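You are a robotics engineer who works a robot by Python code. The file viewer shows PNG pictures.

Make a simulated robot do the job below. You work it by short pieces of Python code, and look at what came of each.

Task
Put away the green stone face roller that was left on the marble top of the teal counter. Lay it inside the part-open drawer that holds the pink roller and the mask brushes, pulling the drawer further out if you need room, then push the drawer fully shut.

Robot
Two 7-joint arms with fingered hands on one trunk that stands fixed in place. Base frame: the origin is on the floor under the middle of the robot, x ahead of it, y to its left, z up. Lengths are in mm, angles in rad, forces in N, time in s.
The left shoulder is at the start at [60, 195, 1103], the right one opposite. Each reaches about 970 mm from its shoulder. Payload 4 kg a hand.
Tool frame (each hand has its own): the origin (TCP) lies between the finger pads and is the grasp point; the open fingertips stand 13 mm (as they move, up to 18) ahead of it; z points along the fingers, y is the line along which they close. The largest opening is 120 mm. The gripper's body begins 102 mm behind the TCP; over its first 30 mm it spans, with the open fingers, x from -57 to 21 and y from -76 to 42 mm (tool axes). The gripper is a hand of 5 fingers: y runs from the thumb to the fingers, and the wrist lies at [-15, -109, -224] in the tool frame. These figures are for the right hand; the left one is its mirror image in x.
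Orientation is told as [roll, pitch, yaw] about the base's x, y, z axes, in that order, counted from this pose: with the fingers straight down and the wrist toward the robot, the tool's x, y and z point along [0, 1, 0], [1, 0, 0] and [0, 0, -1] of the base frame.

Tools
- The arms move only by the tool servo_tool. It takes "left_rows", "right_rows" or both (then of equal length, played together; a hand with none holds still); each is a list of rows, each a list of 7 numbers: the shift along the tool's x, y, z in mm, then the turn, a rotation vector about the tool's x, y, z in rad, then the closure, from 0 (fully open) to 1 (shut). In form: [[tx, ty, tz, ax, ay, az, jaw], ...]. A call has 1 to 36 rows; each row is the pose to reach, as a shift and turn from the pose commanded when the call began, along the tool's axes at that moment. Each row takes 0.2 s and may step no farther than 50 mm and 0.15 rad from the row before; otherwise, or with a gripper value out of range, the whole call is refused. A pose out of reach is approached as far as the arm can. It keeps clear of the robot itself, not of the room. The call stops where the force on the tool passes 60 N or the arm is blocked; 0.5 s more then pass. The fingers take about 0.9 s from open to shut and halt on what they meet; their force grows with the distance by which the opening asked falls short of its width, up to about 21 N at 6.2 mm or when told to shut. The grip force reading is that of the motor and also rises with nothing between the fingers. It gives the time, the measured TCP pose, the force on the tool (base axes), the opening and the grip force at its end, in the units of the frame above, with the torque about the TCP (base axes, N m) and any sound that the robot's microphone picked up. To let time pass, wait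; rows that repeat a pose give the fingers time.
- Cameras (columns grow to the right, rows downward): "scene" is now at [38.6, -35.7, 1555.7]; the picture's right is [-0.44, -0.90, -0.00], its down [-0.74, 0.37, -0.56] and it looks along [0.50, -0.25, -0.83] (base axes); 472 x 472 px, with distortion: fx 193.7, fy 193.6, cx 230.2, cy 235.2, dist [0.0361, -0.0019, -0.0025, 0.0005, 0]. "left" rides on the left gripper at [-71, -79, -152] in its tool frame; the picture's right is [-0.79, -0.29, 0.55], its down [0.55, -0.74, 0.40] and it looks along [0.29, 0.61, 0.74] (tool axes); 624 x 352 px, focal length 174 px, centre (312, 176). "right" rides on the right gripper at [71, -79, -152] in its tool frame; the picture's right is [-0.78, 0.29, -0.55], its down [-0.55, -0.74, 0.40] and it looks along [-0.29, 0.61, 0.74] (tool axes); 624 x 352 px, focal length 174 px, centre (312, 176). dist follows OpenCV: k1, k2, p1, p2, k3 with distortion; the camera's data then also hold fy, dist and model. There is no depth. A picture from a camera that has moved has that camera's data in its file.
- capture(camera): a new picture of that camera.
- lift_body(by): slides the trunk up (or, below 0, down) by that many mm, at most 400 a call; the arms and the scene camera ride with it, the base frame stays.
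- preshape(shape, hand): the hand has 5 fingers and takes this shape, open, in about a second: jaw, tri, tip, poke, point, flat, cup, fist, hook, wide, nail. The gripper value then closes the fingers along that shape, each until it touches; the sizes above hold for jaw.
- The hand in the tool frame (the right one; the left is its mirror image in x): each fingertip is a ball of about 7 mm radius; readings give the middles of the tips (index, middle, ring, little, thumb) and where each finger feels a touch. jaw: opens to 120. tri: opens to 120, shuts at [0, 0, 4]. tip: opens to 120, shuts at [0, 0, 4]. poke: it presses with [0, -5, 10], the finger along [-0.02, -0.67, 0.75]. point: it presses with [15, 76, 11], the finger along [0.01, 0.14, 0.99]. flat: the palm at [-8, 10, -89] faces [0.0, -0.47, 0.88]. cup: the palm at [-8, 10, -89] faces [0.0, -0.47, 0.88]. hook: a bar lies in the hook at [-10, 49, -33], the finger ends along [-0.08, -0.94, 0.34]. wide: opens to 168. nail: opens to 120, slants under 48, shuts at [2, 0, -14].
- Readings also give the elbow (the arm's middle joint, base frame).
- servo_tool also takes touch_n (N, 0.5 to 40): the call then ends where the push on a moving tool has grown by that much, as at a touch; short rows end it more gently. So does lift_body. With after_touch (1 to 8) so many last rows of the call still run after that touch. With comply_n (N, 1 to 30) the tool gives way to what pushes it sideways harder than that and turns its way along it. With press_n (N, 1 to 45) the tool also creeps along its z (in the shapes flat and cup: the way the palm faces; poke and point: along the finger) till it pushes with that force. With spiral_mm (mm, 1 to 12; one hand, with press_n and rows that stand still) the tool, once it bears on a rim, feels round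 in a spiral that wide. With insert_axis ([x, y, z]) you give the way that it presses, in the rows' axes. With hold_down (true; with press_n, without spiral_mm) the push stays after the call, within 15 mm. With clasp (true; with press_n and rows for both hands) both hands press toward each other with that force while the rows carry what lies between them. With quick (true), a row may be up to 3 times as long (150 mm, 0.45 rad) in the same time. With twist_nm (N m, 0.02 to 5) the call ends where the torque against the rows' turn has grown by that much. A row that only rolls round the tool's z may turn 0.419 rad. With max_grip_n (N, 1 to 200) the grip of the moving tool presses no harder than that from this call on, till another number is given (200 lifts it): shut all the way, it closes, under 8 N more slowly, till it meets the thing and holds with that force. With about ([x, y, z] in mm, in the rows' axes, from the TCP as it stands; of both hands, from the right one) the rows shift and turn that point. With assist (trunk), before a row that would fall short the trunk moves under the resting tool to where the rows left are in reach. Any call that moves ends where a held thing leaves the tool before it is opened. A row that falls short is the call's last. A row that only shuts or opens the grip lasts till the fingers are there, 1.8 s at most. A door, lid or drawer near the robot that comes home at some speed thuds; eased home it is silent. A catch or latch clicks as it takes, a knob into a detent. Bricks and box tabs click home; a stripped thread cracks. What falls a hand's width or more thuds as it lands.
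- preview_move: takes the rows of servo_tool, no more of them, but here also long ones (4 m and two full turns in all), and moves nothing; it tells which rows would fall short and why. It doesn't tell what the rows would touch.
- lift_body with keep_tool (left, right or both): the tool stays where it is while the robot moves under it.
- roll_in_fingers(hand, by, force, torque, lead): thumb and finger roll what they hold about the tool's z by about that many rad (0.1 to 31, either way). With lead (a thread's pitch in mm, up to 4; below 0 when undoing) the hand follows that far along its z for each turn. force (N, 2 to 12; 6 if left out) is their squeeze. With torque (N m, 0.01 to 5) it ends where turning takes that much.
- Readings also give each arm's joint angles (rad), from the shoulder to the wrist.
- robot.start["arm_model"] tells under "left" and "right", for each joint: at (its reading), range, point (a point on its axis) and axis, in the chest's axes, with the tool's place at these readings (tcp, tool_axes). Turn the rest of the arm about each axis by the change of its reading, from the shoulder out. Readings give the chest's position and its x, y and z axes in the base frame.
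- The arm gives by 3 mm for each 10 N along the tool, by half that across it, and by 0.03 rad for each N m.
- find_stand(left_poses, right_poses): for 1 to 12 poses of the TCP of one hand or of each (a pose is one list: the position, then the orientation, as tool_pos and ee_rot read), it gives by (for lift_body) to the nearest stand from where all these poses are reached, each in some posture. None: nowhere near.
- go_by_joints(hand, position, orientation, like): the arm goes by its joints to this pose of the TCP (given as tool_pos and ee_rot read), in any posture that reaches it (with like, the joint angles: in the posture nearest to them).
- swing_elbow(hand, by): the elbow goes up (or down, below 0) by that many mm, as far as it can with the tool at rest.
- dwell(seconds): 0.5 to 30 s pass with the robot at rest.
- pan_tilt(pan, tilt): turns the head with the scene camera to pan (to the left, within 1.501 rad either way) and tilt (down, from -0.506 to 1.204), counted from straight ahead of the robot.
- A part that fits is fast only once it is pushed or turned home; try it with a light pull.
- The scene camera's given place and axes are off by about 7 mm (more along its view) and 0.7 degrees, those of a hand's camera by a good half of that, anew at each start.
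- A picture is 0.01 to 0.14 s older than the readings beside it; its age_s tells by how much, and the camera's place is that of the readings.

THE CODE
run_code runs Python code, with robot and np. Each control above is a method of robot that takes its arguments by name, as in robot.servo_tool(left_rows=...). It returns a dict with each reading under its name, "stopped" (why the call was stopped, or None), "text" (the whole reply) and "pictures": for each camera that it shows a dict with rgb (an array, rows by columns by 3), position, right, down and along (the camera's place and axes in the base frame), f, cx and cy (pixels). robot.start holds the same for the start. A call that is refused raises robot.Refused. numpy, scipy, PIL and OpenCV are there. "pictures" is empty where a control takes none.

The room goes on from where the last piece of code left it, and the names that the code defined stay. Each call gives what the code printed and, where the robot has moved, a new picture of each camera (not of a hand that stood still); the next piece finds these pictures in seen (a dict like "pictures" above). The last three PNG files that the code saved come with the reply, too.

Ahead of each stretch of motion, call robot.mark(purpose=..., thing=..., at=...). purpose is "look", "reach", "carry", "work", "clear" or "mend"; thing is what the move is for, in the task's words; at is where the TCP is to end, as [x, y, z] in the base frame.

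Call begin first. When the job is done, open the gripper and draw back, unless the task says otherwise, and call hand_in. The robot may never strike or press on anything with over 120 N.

Request:
begin()

```text
The code runs in /workdir/runs/start0.
time: 0.0
left_tool_pos: [556.4, -12.0, 1099.4]
left_ee_rot: [0.001, 0.0, -0.003]
left_contact_force: [-0.2, -0.3, 0.5]
left_torque: [0.02, 0.0, 0.03]
left_opening: 119.8
left_grasp_force: 0.0
left_shape: jaw
left_fingertips: [[-5.0, 66.8, 5.4], [10.8, 66.8, 4.8], [27.7, 67.2, 0.0], [43.3, 69.1, -18.3], [-0.3, -67.1, 2.8]]
left_joint angles: [-1.581, 0.981, -1.381, 1.758, 0.595, 0.667, 0.079]
left_elbow: [93.9, -18.3, 1382.9]
right_tool_pos: [291.7, -428.5, 1152.8]
right_ee_rot: [0.003, 0.0, 0.0]
right_contact_force: [-0.3, -0.9, -0.6]
right_torque: [0.02, 0.01, 0.0]
right_opening: 119.8
right_grasp_force: 0.1
right_shape: jaw
right_fingertips: [[6.4, 67.4, 5.2], [-11.9, 66.7, 4.5], [-27.7, 68.0, -0.7], [-42.7, 68.1, -17.8], [0.0, -67.1, 1.8]]
right_joint angles: [0.12, -0.71, -0.176, 2.258, -0.262, 0.874, -0.323]
right_elbow: [-141.0, -276.6, 1380.7]
trunk travel left (down, up): [-525.0, 65.0]
chest position: [1.2, -0.6, 1103.0]
chest axes: [[1.0, -0.0004, -0.0004], [0.0004, 1.0, 0.0013], [0.0004, -0.0013, 1.0]]
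head pan, tilt: [-0.459, 0.976]
at 0 s; pictures: scene, right, left
```

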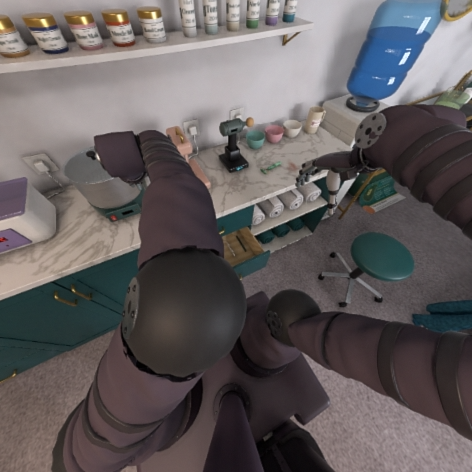

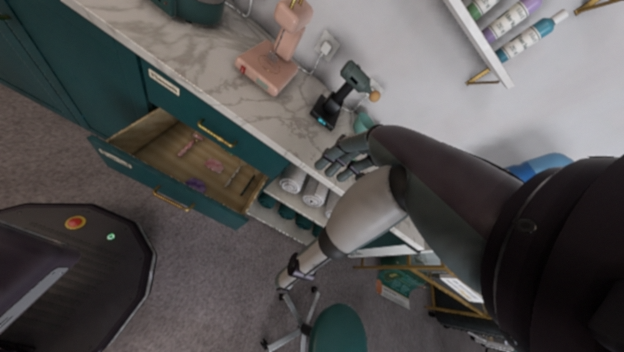

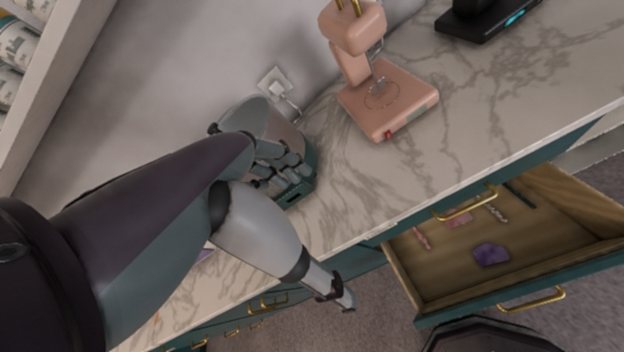

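```python
from PIL import Image
import cv2, json
print(robot.start.keys())
P=robot.start['pictures']
for k,v in P.items():
    print(k,{a:(b if a!='rgb' else b.shape) for a,b in v.items()})
def up(im,box,s,name):
    x0,y0,x1,y1=box
    c=cv2.resize(im[y0:y1,x0:x1],None,fx=s,fy=s,interpolation=cv2.INTER_CUBIC)
    Image.fromarray(c).save(name)
up(P['scene']['rgb'],(200,100,360,290),6,'a.png')
up(P['right']['rgb'],(60,40,380,270),4,'b.png')
up(P['left']['rgb'],(350,100,624,352),4,'c.png')
print(robot.start['arm_model'])
```

```text
dict_keys(['stopped', 'text', 'time', 'left_tool_pos', 'left_ee_rot', 'left_contact_force', 'left_torque', 'left_opening', 'left_grasp_force', 'left_shape', 'left_fingertips', 'left_joint angles', 'left_elbow', 'right_tool_pos', 'right_ee_rot', 'right_contact_force', 'right_torque', 'right_opening', 'right_grasp_force', 'right_shape', 'right_fingertips', 'right_joint angles', 'right_elbow', 'trunk travel left (down, up)', 'chest position', 'chest axes', 'head pan, tilt', 'pictures', 'arm_model'])
scene {'position': array([  38.6,  -35.7, 1555.7]), 'right': array([-0.4433, -0.8964, -0.001 ]), 'down': array([-0.7423,  0.3677, -0.5602]), 'along': array([ 0.5025, -0.2476, -0.8284]), 'f': 193.7, 'cx': 230.2, 'cy': 235.2, 'fy': 193.6, 'dist': array([ 0.0361, -0.0019, -0.0025,  0.0005,  0.    ]), 'model': 'radial', 'age_s': 0.03, 'rgb': (472, 472, 3)}
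right {'position': array([ 213.7, -358.2, 1304.1]), 'right': array([ 0.2914, -0.7856,  0.5458]), 'down': array([-0.7348, -0.5492, -0.3981]), 'along': array([ 0.6125, -0.285 , -0.7374]), 'f': 174.1, 'cx': 312.0, 'cy': 176.0, 'age_s': 0.025, 'rgb': (352, 624, 3)}
left {'position': array([ 476.1,  -84.5, 1253.2]), 'right': array([-0.291 , -0.7846, -0.5474]), 'down': array([-0.736 ,  0.5492, -0.3959]), 'along': array([ 0.6113,  0.2877, -0.7373]), 'f': 174.1, 'cx': 312.0, 'cy': 176.0, 'age_s': 0.041, 'rgb': (352, 624, 3)}
{'left': {'at': [-1.58057, 0.9814, -1.38056, 1.75807, 0.59568, 0.66637, 0.07819], 'range': [[-2.25147, 2.25147], [-1.46608, 2.05949], [-2.56563, 2.56563], [0.03491, 2.56563], [-2.86234, 2.86234], [-2.00713, 2.00713], [-3.00197, 3.00197]], 'point': [[59.6, 138.9, -156.0], [59.5, 196.1, 0.1], [58.6, 133.8, 85.4], [93.5, -17.6, 280.6], [209.3, -46.1, 280.8], [445.6, 6.7, 222.1], [487.7, 6.6, 166.2]], 'axis': [[-0.0004, 0.3441, 0.9389], [1.0, -0.0092, 0.0038], [0.0085, 0.5892, -0.808], [0.1942, 0.7916, 0.5793], [-0.9654, 0.0493, 0.2562], [0.063, 0.997, 0.0454], [-0.6023, 0.0017, 0.7983]], 'slides': [False, False, False, False, False, False, False], 'tcp': [554.3, -8.7, -1.5], 'tool_axes': [[0.0006, 1.0, -0.0017], [1.0, -0.0006, 0.0005], [0.0005, -0.0017, -1.0]]}, 'right': {'at': [0.12025, -0.7107, -0.17663, 2.25898, -0.26162, 0.87511, -0.32219], 'range': [[-2.25147, 2.25147], [-1.46608, 2.05949], [-2.56563, 2.56563], [0.03491, 2.56563], [-2.86234, 2.86234], [-2.00713, 2.00713], [-3.00197, 3.00197]], 'point': [[59.6, -136.4, -155.6], [59.5, -193.2, 0.6], [-9.0, -212.8, 78.6], [-141.7, -276.1, 280.2], [-33.8, -320.2, 305.8], [182.4, -440.3, 276.1], [224.6, -440.4, 220.2]], 'axis': [[0.0004, 0.3417, -0.9398], [0.1197, 0.933, 0.3392], [-0.648, -0.1854, 0.7388], [0.25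, 0.8644, 0.4363], [0.9673, -0.2432, -0.0724], [0.2528, 0.9488, 0.1894], [0.6026, -0.0012, -0.7981]], 'slides': [False, False, False, False, False, False, False], 'tcp': [291.3, -425.6, 52.5], 'tool_axes': [[0.0, 1.0, -0.0015], [1.0, 0.0, 0.001], [0.001, -0.0015, -1.0]]}}
at 0 s; pictures: a.png, b.png, c.png
```

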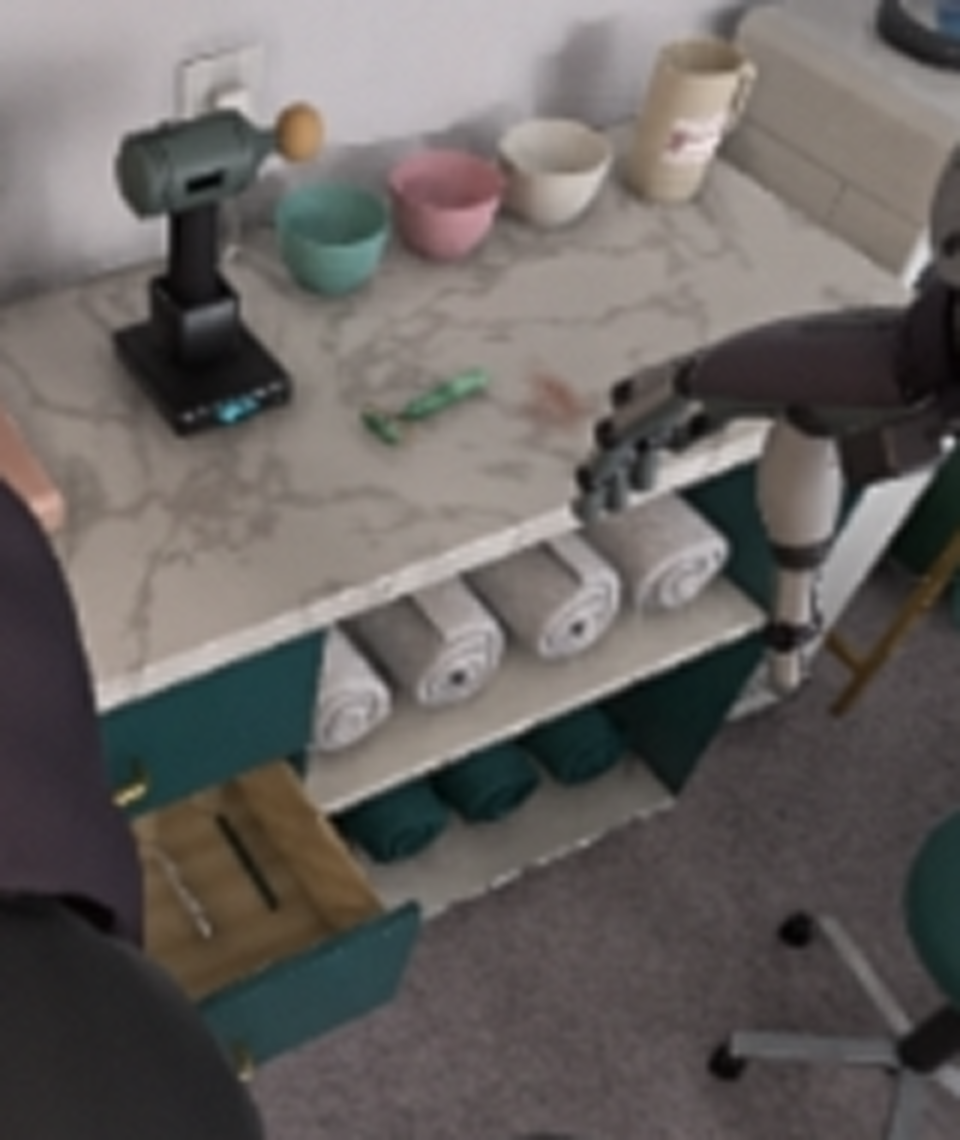

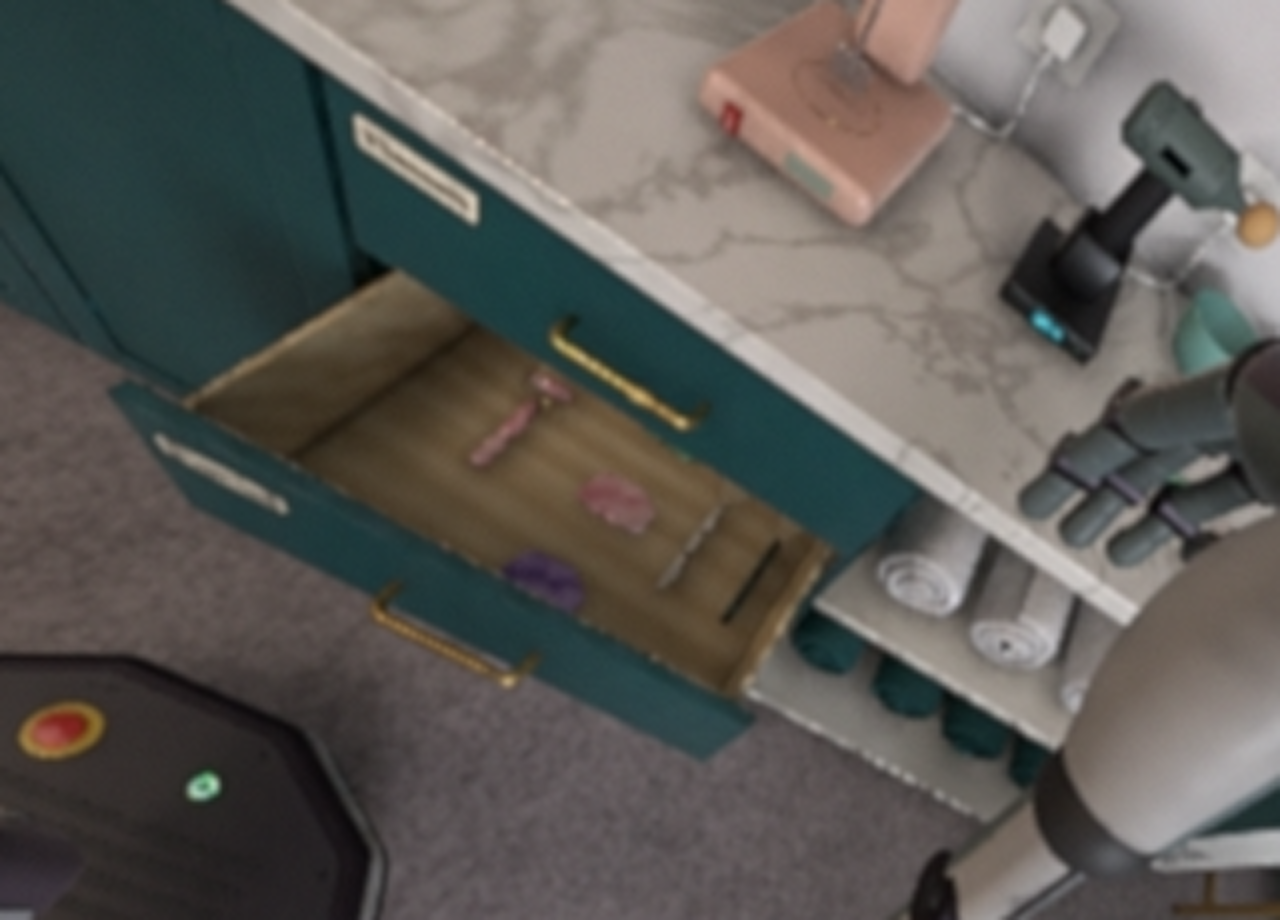

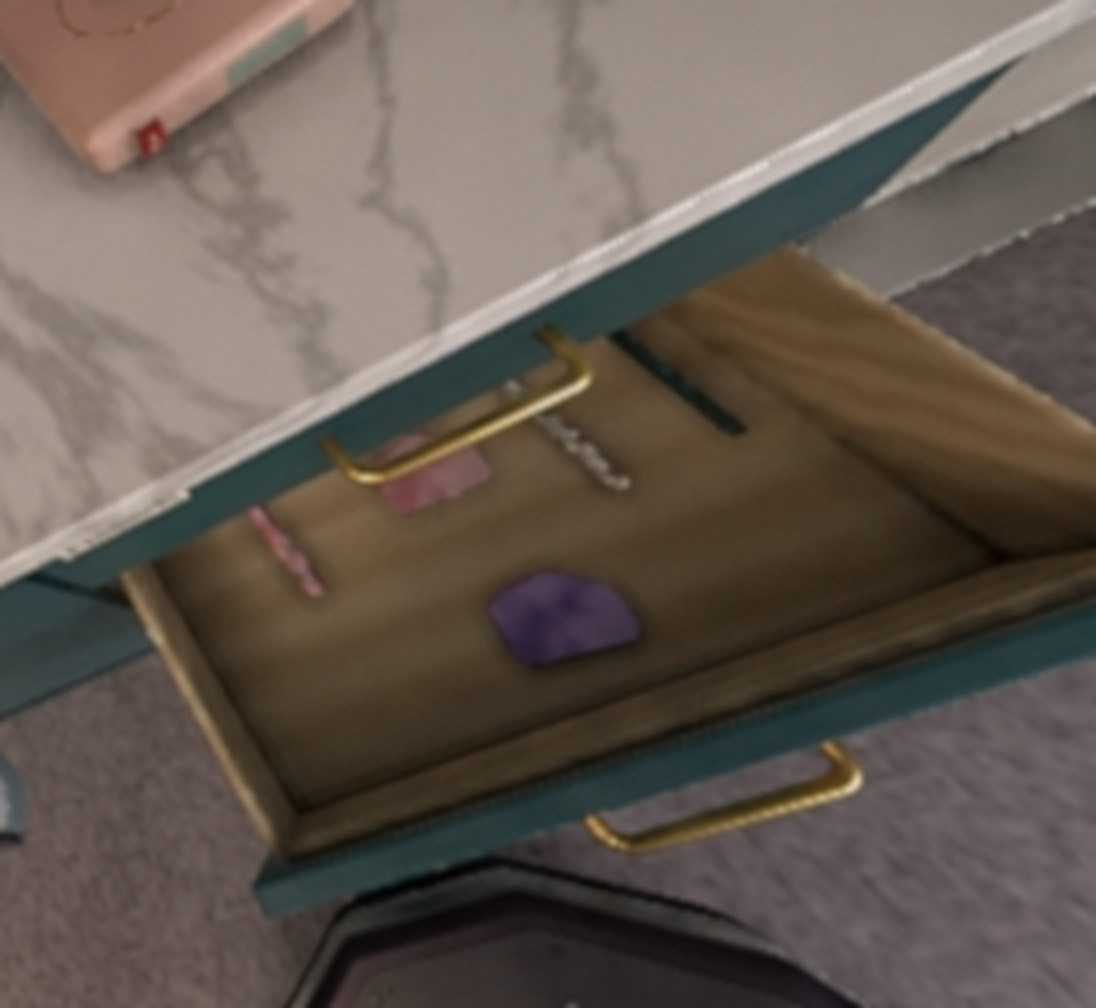

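```python
def ray(c,u,v):
    if 'dist' in c:
        K=np.array([[c['f'],0,c['cx']],[0,c['fy'],c['cy']],[0,0,1]])
        x,y=cv2.undistortPoints(np.array([[[u,v]]],float),K,np.array(c['dist']))[0,0]
    else:
        x=(u-c['cx'])/c['f'];y=(v-c['cy'])/c['f']
    d=x*np.array(c['right'])+y*np.array(c['down'])+np.array(c['along'])
    return np.array(c['position'],float),d/np.linalg.norm(d)
def proj(c,p):
    p=np.array(p,float)-c['position']
    x,y,z=p@c['right'],p@c['down'],p@c['along']
    if 'dist' in c:
        K=np.array([[c['f'],0,c['cx']],[0,c['fy'],c['cy']],[0,0,1]])
        return cv2.projectPoints(np.array([[x,y,z]]),np.zeros(3),np.zeros(3),K,np.array(c['dist']))[0][0,0]
    return np.array([c['cx']+c['f']*x/z,c['cy']+c['f']*y/z])
def tri(*rs):
    A=np.zeros((3,3));b=np.zeros(3)
    for o,d in rs:
        M=np.eye(3)-np.outer(d,d);A+=M;b+=M@o
    p=np.linalg.solve(A,b)
    return p.round(1),[round(float(np.linalg.norm(np.cross(p-o,d))),1) for o,d in rs]
def onz(r,z):
    o,d=r;return (o+d*(z-o[2])/d[2]).round(1)
def U(box,s):
    return lambda u,v:(box[0]+(u+.5)/s-.5,box[1]+(v+.5)/s-.5)
ua=U((200,100),6);ub=U((60,40),4);uc=U((350,100),4)
S=lambda u,v:ray(P['scene'],*ua(u,v));Rr=lambda u,v:ray(P['right'],*ub(u,v));L=lambda u,v:ray(P['left'],*uc(u,v))
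print('low handle L',tri(Rr(380,610),L(630,848)))
print('low handle R',tri(Rr(510,682),L(857,780)))
print('up handle L',tri(Rr(558,340),L(365,480)))
print('up handle R',tri(Rr(688,425),L(585,378)))
print('front TL',tri(Rr(110,392),L(255,890)))
print('front TR',tri(Rr(752,718),S(416,903)))
print('red switch',tri(Rr(731,120),L(152,138)))
print('dark brush end',tri(Rr(727,620),L(742,432),S(275,910)))
print('white brush end',tri(Rr(664,586),L(625,487),S(209,938)))
print('pink handle end',tri(Rr(477,462),L(320,595)))
print('purple',tri(Rr(545,578),L(563,617)))
print('pink gua',tri(Rr(618,503),L(430,475)))
print('gun display',tri(Rr(1048,326),S(236,410),ray(P['left'],514,18)))
print('gun ball',tri(Rr(1259,226),S(299,132)))
print('box R side back',tri(Rr(832,550),S(284,760),L(793,248)))
print('box L side back',tri(Rr(398,272),L(122,575)))
print('box L side front',tri(Rr(187,403),L(280,850)))
print('box R side front',tri(Rr(742,692),S(385,912)))
up(P['left']['rgb'],(300,0,624,170),4,'a.png')
```

```text
low handle L (array([ 366.1, -150.4,  607.5]), [3.0, 3.0])
low handle R (array([ 364.1, -257.5,  599.6]), [1.5, 1.5])
up handle L (array([ 559.7, -146.4,  774.4]), [2.8, 2.8])
up handle R (array([ 558.5, -257.2,  775.3]), [3.1, 3.1])
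front TL (array([401.1,  39.3, 669.3]), [1.4, 1.4])
front TR (array([ 405.7, -439. ,  671.3]), [4.8, 4.8])
red switch (array([ 734.1, -156.9,  911.1]), [0.6, 0.6])
dark brush end (array([ 526.4, -377.9,  527.2]), [9.0, 3.3, 9.9])
white brush end (array([ 524.8, -303.1,  528.2]), [8.1, 2.9, 8.0])
pink handle end (array([538.9, -94.5, 545.2]), [3.1, 3.1])
purple (array([ 469.7, -214. ,  553.3]), [1.7, 1.7])
pink gua (array([ 582.4, -214.5,  539.2]), [1.8, 1.8])
gun display (array([ 793.3, -461.3,  910.3]), [2.2, 3.9, 1.7])
gun ball (array([ 885.5, -558.2, 1074.5]), [0.8, 0.8])
box R side back (array([ 592.1, -417.6,  669. ]), [7.3, 4.1, 3.9])
box L side back (array([590.7,  12.1, 678. ]), [5.6, 5.6])
box L side front (array([416.8,  11.9, 669.6]), [1.9, 1.9])
box R side front (array([ 427.8, -423.7,  638.9]), [8.9, 8.9])
at 0 s; pictures: a.png
```

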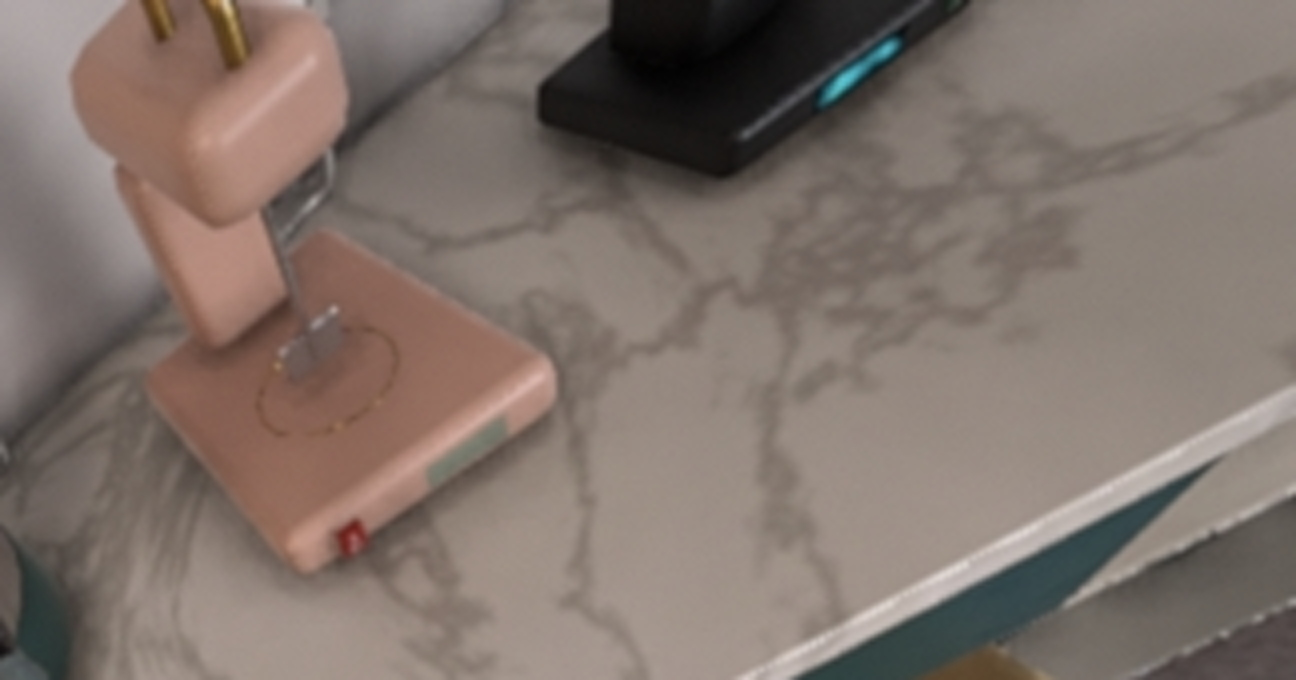

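```python
ud=U((300,0),4)
L2=lambda u,v:ray(P['left'],*ud(u,v))
print('dock corner',tri(L2(722,177),S(182,436),Rr(1003,297)))
print('dock corner',tri(L2(722,177),Rr(1003,297)))
print('pink base corner',tri(L2(308,573),Rr(701,106)))
print('vein',tri(L2(572,600),Rr(726,238)))
for z in (885,895,905):
    print(z,'head',onz(S(382,427),z+9),onz(S(366,415),z+9),onz(S(398,440),z+9),'handle',onz(S(408,413),z+7),onz(S(488,378),z+7), 'smear',onz(S(553,398),z))
    print(' edge',onz(S(110,690),z),onz(S(570,502),z),onz(S(760,420),z),onz(Rr(270,0),z),onz(Rr(1130,600),z),onz(L2(740,677),z),onz(L2(1290,385),z))
up(P['scene']['rgb'],(250,150,310,190),16,'a.png')
```

```text
dock corner (array([ 804.7, -412.6,  893.9]), [1.8, 4.6, 2.9])
dock corner (array([ 806. , -413.5,  895.6]), [0.6, 0.6])
pink base corner (array([ 741.3, -129.4,  897.8]), [0.8, 0.8])
vein (array([ 643.8, -212.3,  891.8]), [0.2, 0.2])
885 head [ 730.2 -571.3  894. ] [ 750.6 -567.3  894. ] [ 709.  -574.6  894. ] handle [ 738.3 -603.6  892. ] [ 747.4 -694.8  892. ] smear [ 704.1 -737.3  885. ]
 edge [ 570.4 -236.3  885. ] [ 584.8 -667.9  885. ] [ 595.5 -879.6  885. ] [580.1  50.2 885. ] [ 590.1 -646.6  885. ] [ 578.9 -233.9  885. ] [ 580.  -412.4  885. ]
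895 head [ 719.7 -563.2  904. ] [ 739.8 -559.3  904. ] [ 698.9 -566.4  904. ] handle [ 727.7 -595.   902. ] [ 736.8 -684.9  902. ] smear [ 694.2 -726.8  895. ]
 edge [ 562.4 -233.3  895. ] [ 576.6 -658.4  895. ] [ 587.2 -867.   895. ] [571.3  40.4 895. ] [ 581.1 -639.7  895. ] [ 576.1 -229.8  895. ] [ 577.1 -403.5  895. ]
905 head [ 709.3 -555.1  914. ] [ 729.1 -551.2  914. ] [ 688.8 -558.3  914. ] handle [ 717.2 -586.5  912. ] [ 726.1 -674.9  912. ] smear [ 684.3 -716.4  905. ]
 edge [ 554.5 -230.3  905. ] [ 568.5 -649.   905. ] [ 578.9 -854.5  905. ] [562.6  30.7 905. ] [ 572.1 -632.9  905. ] [ 573.3 -225.8  905. ] [ 574.3 -394.6  905. ]
at 0 s; pictures: a.png
```

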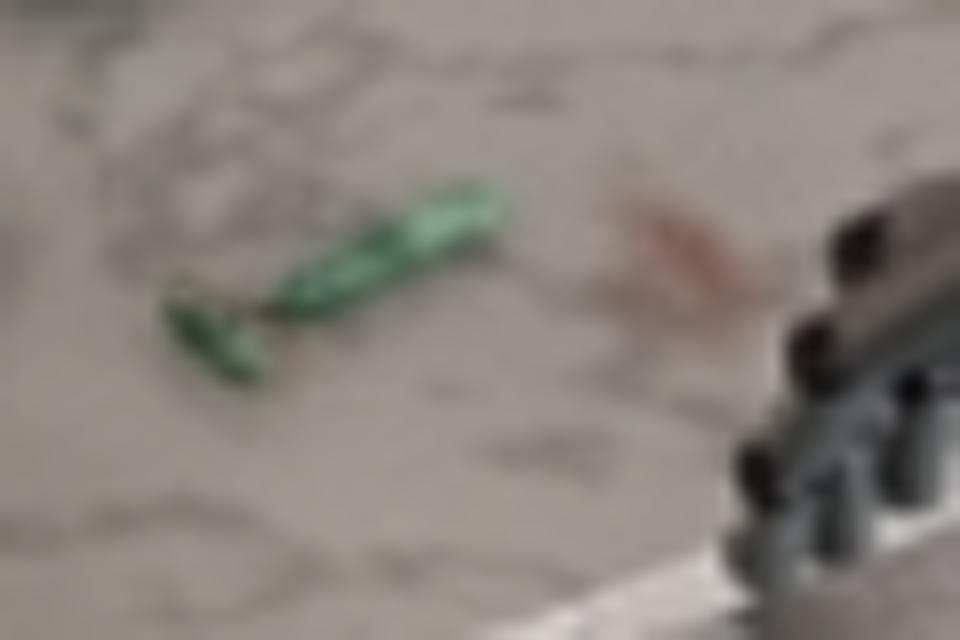

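```python
from scipy.spatial.transform import Rotation as Ro
R0=np.array([[0,1,0],[1,0,0],[0,0,-1.]]).T
def Rm(rpy): return Ro.from_euler('xyz',rpy).as_matrix()@R0
def rpy(R): return Ro.from_matrix(R@R0.T).as_euler('xyz')
cmd={'p':np.array(robot.start['right_tool_pos']),'R':Rm(robot.start['right_ee_rot'])}
def row(p,R,j,base=None):
    b=base or cmd
    return list(map(float,list(b['R'].T@(np.array(p,float)-b['p']))+list(Ro.from_matrix(b['R'].T@R).as_rotvec())+[j]))
for nm,p,r in [('g0',[727,-612,905],[0,0,.14]),('g1',[727,-612,905],[-.14,0,.14]),('g2',[727,-612,905],[-.25,0,.14]),('pl',[495,-85,548],[0,.2,0]),('pl2',[495,-330,548],[0,.2,0])]:
    R=Rm(r)
    print(nm,'tool z',R[:,2].round(2),'wrist',(p+R@[-15,-109,-224]).round())
    o=robot.preview_move(right_rows=[row(np.array(p)+[0,0,100],R,0),row(p,R,0)])
    print(o['text'])
up(P['scene']['rgb'],(285,90,420,230),7,'a.png')
up(P['scene']['rgb'],(80,110,230,230),7,'b.png')
```

```text
g0 tool z [ 0.  0. -1.] wrist [ 621. -642. 1129.]
right hand would fall short: row 1 (row 1: the arm is stretched; short by 19.0 mm and 0.0 rad; another posture of the arm reaches the last pose; with assist the robot looks for a place from which the rows are in reach)
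right fingertips at the last pose, as now bent (base frame): [[793.0, -596.0, 902.0], [795.0, -613.0, 902.0], [798.0, -630.0, 907.0], [801.0, -645.0, 925.0], [661.0, -621.0, 905.0]]
g1 tool z [ 0.02 -0.14 -0.99] wrist [ 617. -611. 1129.]
every row is in reach
right fingertips at the last pose, as now bent (base frame): [[793.0, -597.0, 902.0], [795.0, -614.0, 904.0], [798.0, -630.0, 911.0], [801.0, -642.0, 931.0], [661.0, -621.0, 905.0]]
g2 tool z [ 0.03 -0.24 -0.97] wrist [ 613. -587. 1126.]
every row is in reach
right fingertips at the last pose, as now bent (base frame): [[793.0, -598.0, 901.0], [795.0, -614.0, 905.0], [798.0, -629.0, 914.0], [801.0, -639.0, 936.0], [661.0, -622.0, 905.0]]
pl tool z [-0.2   0.   -0.98] wrist [ 433. -100.  789.]
right hand would fall short: row 1, 2 (row 1: joint 1, 4 at its end (1 is at the shoulder); short by 273.0 mm and 0.07 rad; another posture of the arm reaches the last pose; with assist the robot looks for a place from which the rows are in reach)
right fingertips at the last pose, as now bent (base frame): [[560.0, -80.0, 531.0], [560.0, -97.0, 531.0], [562.0, -114.0, 535.0], [567.0, -129.0, 553.0], [429.0, -86.0, 560.0]]
pl2 tool z [-0.2   0.   -0.98] wrist [ 433. -345.  789.]
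right hand would fall short: row 1, 2 (row 1: joint 4 at its end (1 is at the shoulder); short by 297.0 mm and 0.105 rad; another posture of the arm reaches the last pose; with assist the robot looks for a place from which the rows are in reach)
right fingertips at the last pose, as now bent (base frame): [[560.0, -325.0, 531.0], [560.0, -342.0, 531.0], [562.0, -359.0, 536.0], [567.0, -374.0, 553.0], [429.0, -331.0, 561.0]]
at 0 s; pictures: scene, a.png, b.png
```

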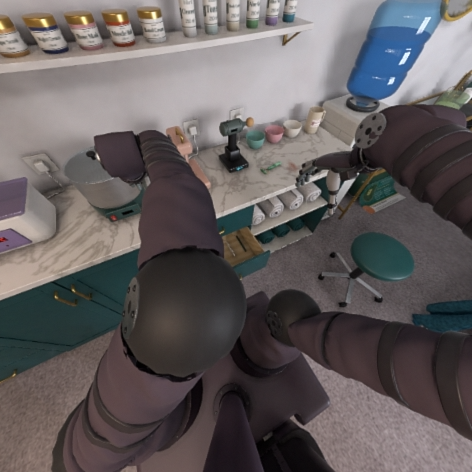

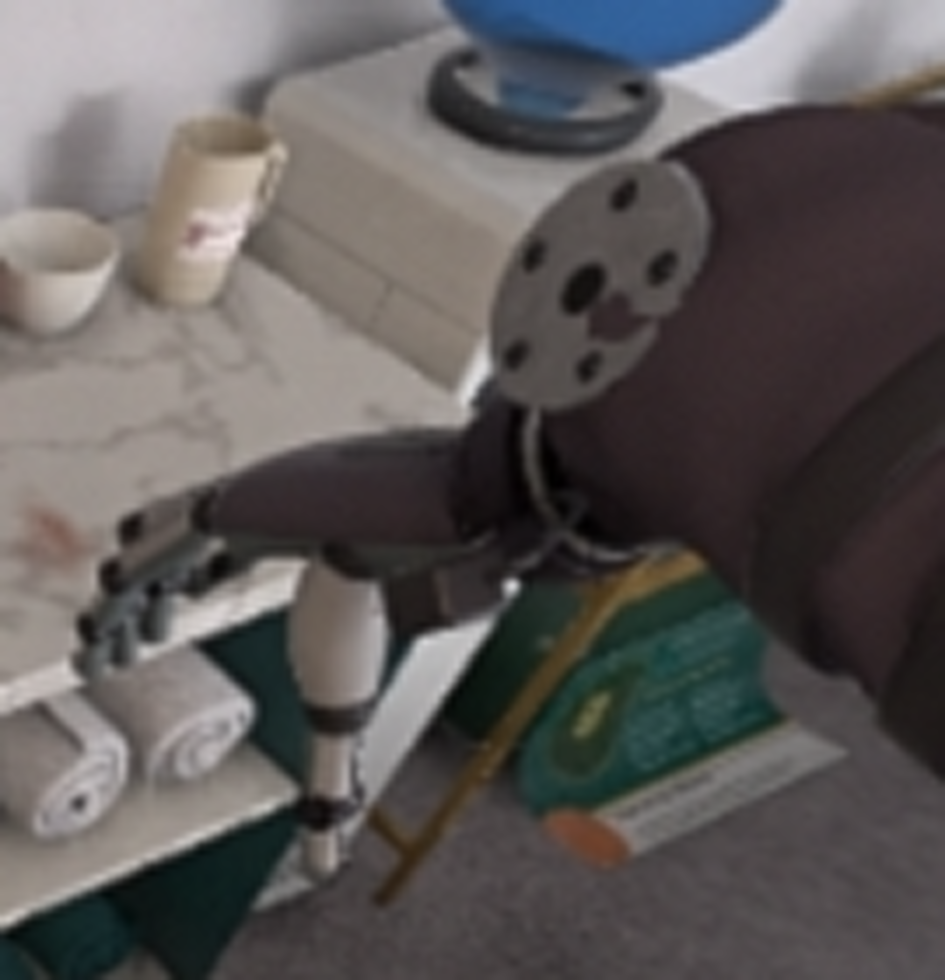

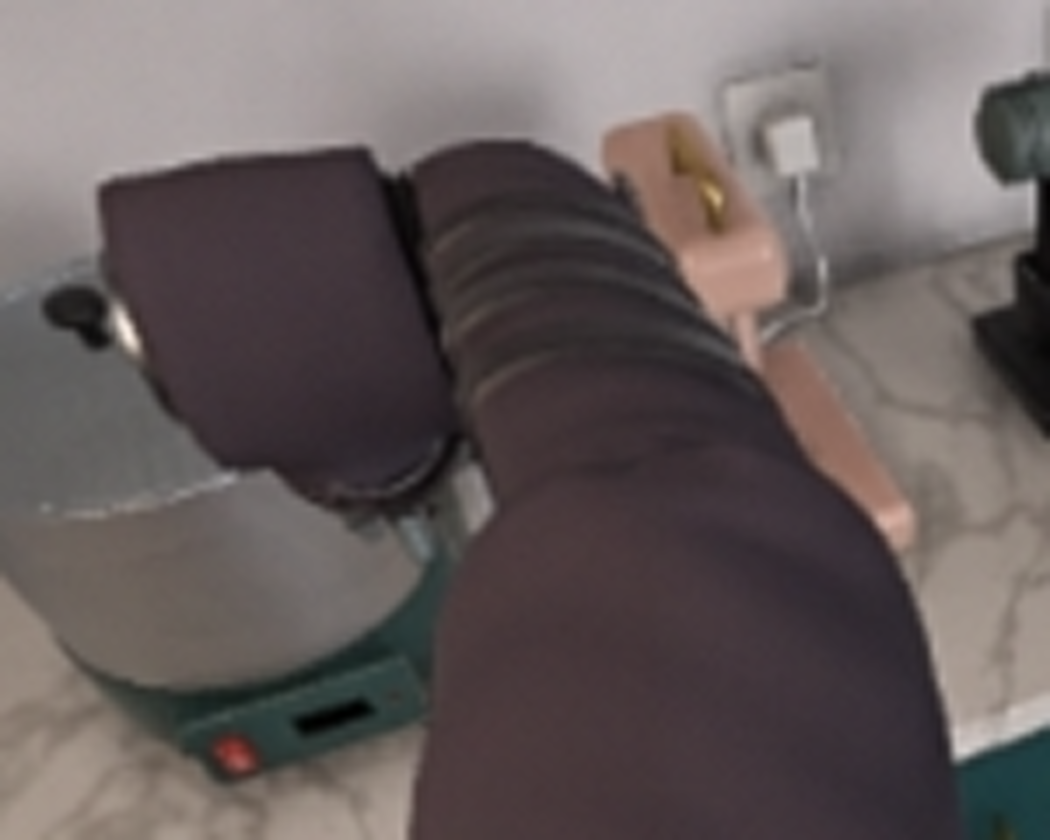

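```python
def overlay(c,box,s,pts,name,lines=()):
    x0,y0,x1,y1=box
    im=cv2.resize(c['rgb'][y0:y1,x0:x1],None,fx=s,fy=s,interpolation=cv2.INTER_CUBIC).copy()
    f=lambda p:tuple(int(round(t)) for t in (proj(c,p)-[x0,y0]+.5)*s-.5)
    for a,b in lines: cv2.line(im,f(a),f(b),(255,255,0),1)
    for p,l in pts:
        cv2.circle(im,f(p),3,(255,0,0),-1)
        if l: cv2.putText(im,l,f(p),0,.4,(0,255,255),1)
    Image.fromarray(im).save(name)
T=lambda q:cmd['p']+cmd['R']@np.array(q,float)
pts=[(T([-10,y,z]),f'{y},{z}') for y in range(-160,81,40) for z in range(-280,1,40)]+[(T([71,-79,-152]),'CAM'),(T([-15,-109,-224]),'WR')]+[(T(t),'tip') for t in robot.start['right_fingertips']]
overlay(P['scene'],(285,80,440,230),8,pts,'a.png')
g=np.array([727,-612,905.])
for roll in (0,-.1):
  Rg=Rm([roll,0,.14])
  for nm,tgt in (('left',[495,-85,548]),('right',[495,-330,548])):
    tgt=np.array(tgt,float)
    rows=[row(g+[-40,10,80],Rg,0),row(g,Rg,0),row(g+[-20,0,50],Rg,0),row([470,-400,950],Rm([0,0,0]),0),row([470,tgt[1],750],Rm([0,0.1,0]),0),row(tgt,Rm([0,.2,0]),0)]
    print(roll,nm,robot.preview_move(right_rows=rows)['text'][:400])
```

```text
0 left right hand would fall short: row 5 (row 5: the arm would meet the other arm; short by 150.0 mm and 0.035 rad; another posture of the arm reaches the last pose; with assist the robot looks for a place from which the rows are in reach)
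right fingertips at the last pose, as now bent (base frame): [[560.0, -80.0, 531.0], [560.0, -97.0, 531.0], [562.0, -114.0, 535.0], [567.0, -129.0, 553.0], [429.0, -8
0 right every row is in reach
right fingertips at the last pose, as now bent (base frame): [[560.0, -325.0, 531.0], [560.0, -342.0, 531.0], [562.0, -359.0, 536.0], [567.0, -374.0, 553.0], [429.0, -331.0, 561.0]]
-0.1 left every row is in reach
right fingertips at the last pose, as now bent (base frame): [[560.0, -80.0, 531.0], [560.0, -97.0, 531.0], [562.0, -114.0, 535.0], [567.0, -129.0, 553.0], [429.0, -86.0, 560.0]]
-0.1 right every row is in reach
right fingertips at the last pose, as now bent (base frame): [[560.0, -325.0, 531.0], [560.0, -342.0, 531.0], [562.0, -359.0, 536.0], [567.0, -374.0, 553.0], [429.0, -331.0, 561.0]]
at 0 s; pictures: scene, a.png
```

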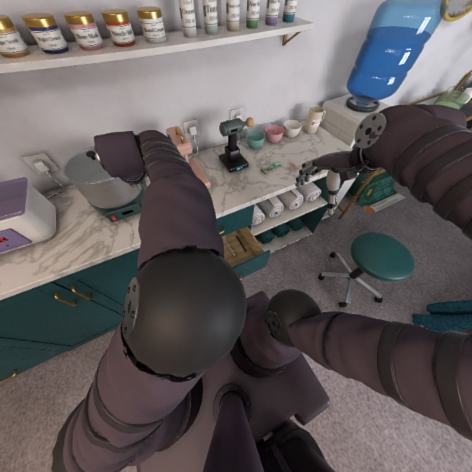

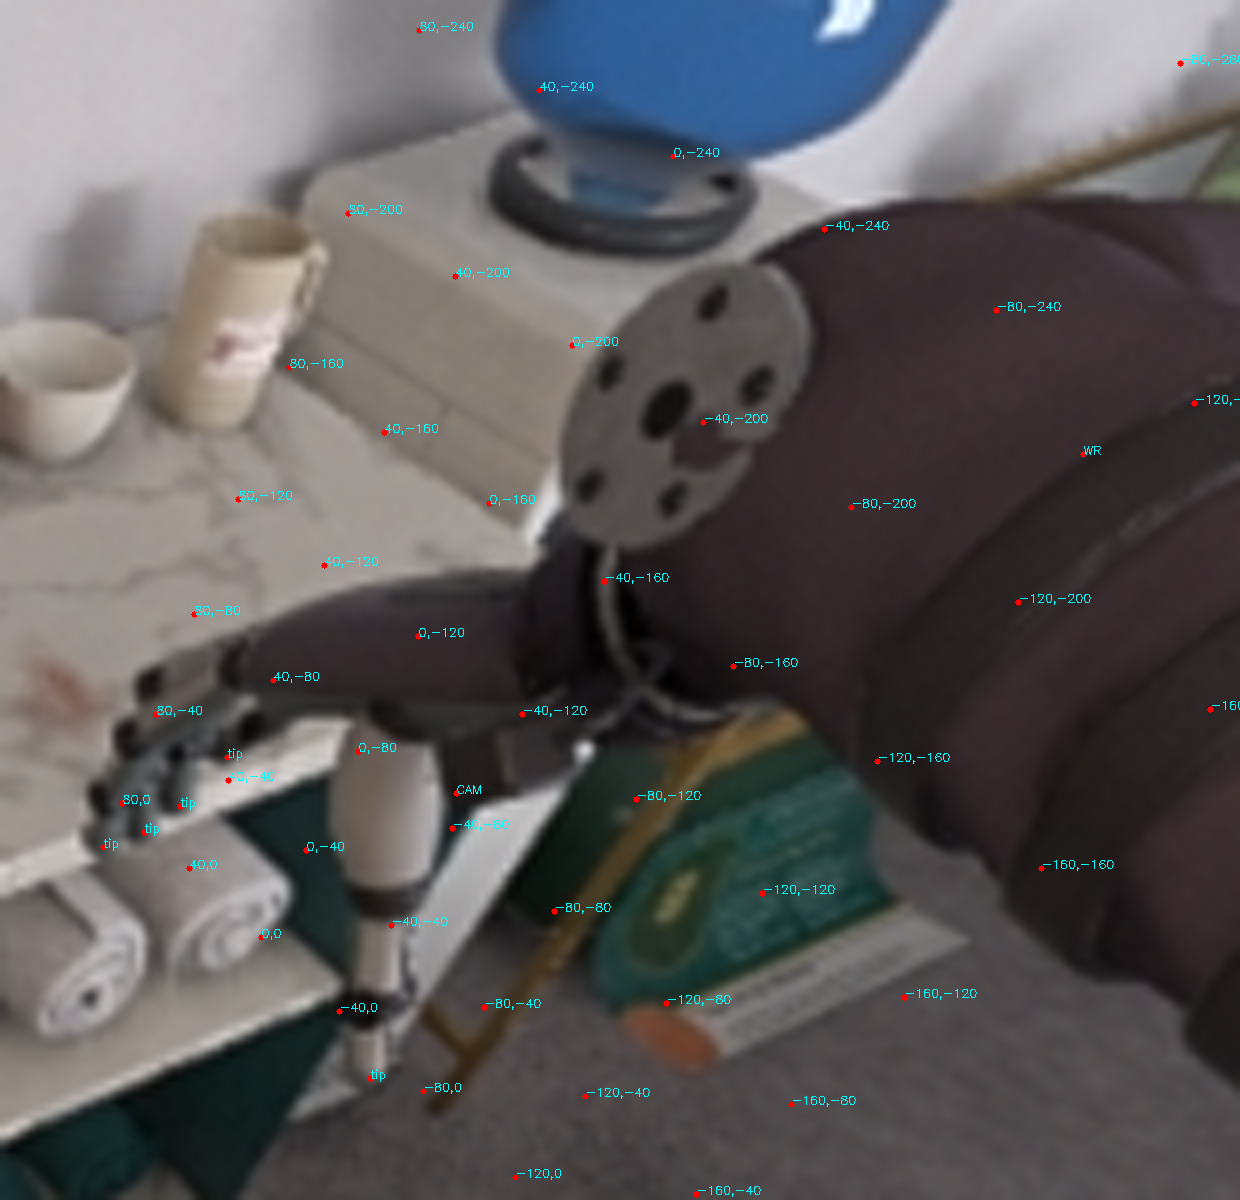

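```python
from scipy.spatial.transform import Slerp
cmd['j']=0.
def path(wps,step=42,astep=.12,ease=True,start=None):
    # wps: list of (p,R,j); smooth polyline with rounded corners
    s=start or cmd
    Ps=[np.array(s['p'],float)]+[np.array(w[0],float) for w in wps]
    Rs=[s['R']]+[w[1] for w in wps]; Js=[s['j']]+[w[2] for w in wps]
    d=[max(np.linalg.norm(Ps[i+1]-Ps[i])/step,Ro.from_matrix(Rs[i].T@Rs[i+1]).magnitude()/astep,1e-3) for i in range(len(wps))]
    t=np.r_[0,np.cumsum(d)];Tt=t[-1]
    n=max(1,int(np.ceil(Tt+(1.5 if ease else 0))))
    w=np.ones(n)
    if ease and n>=4: w[0]=.5;w[-1]=.35;w[-2]=.7
    u=np.cumsum(w)/w.sum()*Tt;u[-1]=Tt
    sl=Slerp(t,Ro.from_matrix(np.array(Rs)))
    return [(np.array([np.interp(x,t,[p[k] for p in Ps]) for k in range(3)]),sl(min(x,Tt)).as_matrix(),float(np.interp(x,t,Js))) for x in u]
def show(o):
    for k in ('stopped','time','right_tool_pos','right_ee_rot','right_contact_force','right_torque','right_opening','right_grasp_force','right_fingertips','right_elbow','right_joint angles','chest position'):
        print(k,o.get(k))
    for k in o:
        if 'touch' in k or 'sound' in k or 'feel' in k: print(k,o[k])
def go(poses,**kw):
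    global last
    rows=[row(*q) for q in poses]
    o=robot.servo_tool(right_rows=rows,**kw);last=o
    if o['stopped'] or 'press_n' in kw or 'comply_n' in kw:
        cmd['p']=np.array(o['right_tool_pos']);cmd['R']=Rm(o['right_ee_rot']);cmd['j']=poses[-1][2]
    else:
        cmd['p'],cmd['R'],cmd['j']=poses[-1]
    print('\n'.join(l for l in o['text'].split('\n') if not l.startswith('left_')))
    return o
def pv(poses):
    print(len(poses),robot.preview_move(right_rows=[row(*q) for q in poses])['text'][:500])
pre=np.array([668,-612,992.])
ps=path([([520,-548,1075],Rm([-.04,0,.08]),0),(pre,Rm([-.06,0,.13]),0)])
pv(ps)
robot.mark(purpose='reach',thing='green stone face roller',at=[727,-612,907])
o=go(ps)
```

```text
13 every row is in reach
right fingertips at the last pose, as now bent (base frame): [[734.0, -597.0, 989.0], [736.0, -614.0, 990.0], [739.0, -630.0, 996.0], [742.0, -644.0, 1015.0], [602.0, -620.0, 992.0]]
time: 4.0
right_tool_pos: [669.9, -611.8, 993.8]
right_ee_rot: [-0.063, 0.003, 0.124]
right_contact_force: [-0.1, -0.2, -0.2]
right_torque: [-0.02, 0.03, -0.02]
right_opening: 119.9
right_grasp_force: 0.1
right_shape: jaw
right_fingertips: [[6.4, 67.4, 5.2], [-11.9, 66.7, 4.5], [-27.7, 68.0, -0.7], [-42.7, 68.1, -17.8], [0.0, -67.1, 1.8]]
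right_joint angles: [0.337, 0.785, -0.45, 0.805, 0.527, 0.92, -0.99]
right_elbow: [312.6, -370.8, 1279.8]
right joints allow a turn about the tool's z of: [2.094, -0.349]
trunk travel left (down, up): [-525.0, 65.0]
chest position: [2.2, -2.6, 1102.4]
chest axes: [[1.0, 0.0, -0.0019], [0.0, 1.0, 0.0018], [0.0019, -0.0018, 1.0]]
head pan, tilt: [-0.459, 0.976]
at 4 s; pictures: scene, right
```

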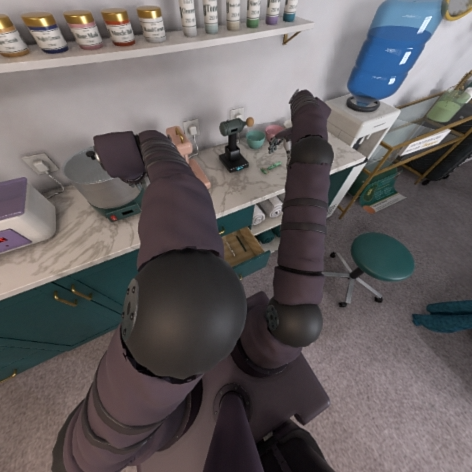

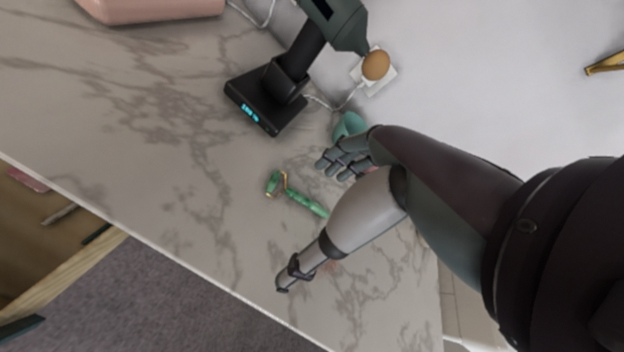

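```python
C1=seen['right'];S1=seen['scene']
print({a:b for a,b in C1.items() if a!='rgb'})
up(C1['rgb'],(250,155,350,235),12,'a.png')
up(C1['rgb'],(200,20,420,170),6,'b.png')
up(C1['rgb'],(0,140,200,352),5,'c.png')
```

```text
{'position': array([ 581.6, -541.5, 1142.1]), 'right': array([ 0.384 , -0.707 ,  0.5939]), 'down': array([-0.6597, -0.6601, -0.3591]), 'along': array([ 0.646 , -0.2539, -0.7199]), 'f': 174.1, 'cx': 312.0, 'cy': 176.0, 'age_s': 0.043}
at 4 s; pictures: a.png, b.png, c.png
```

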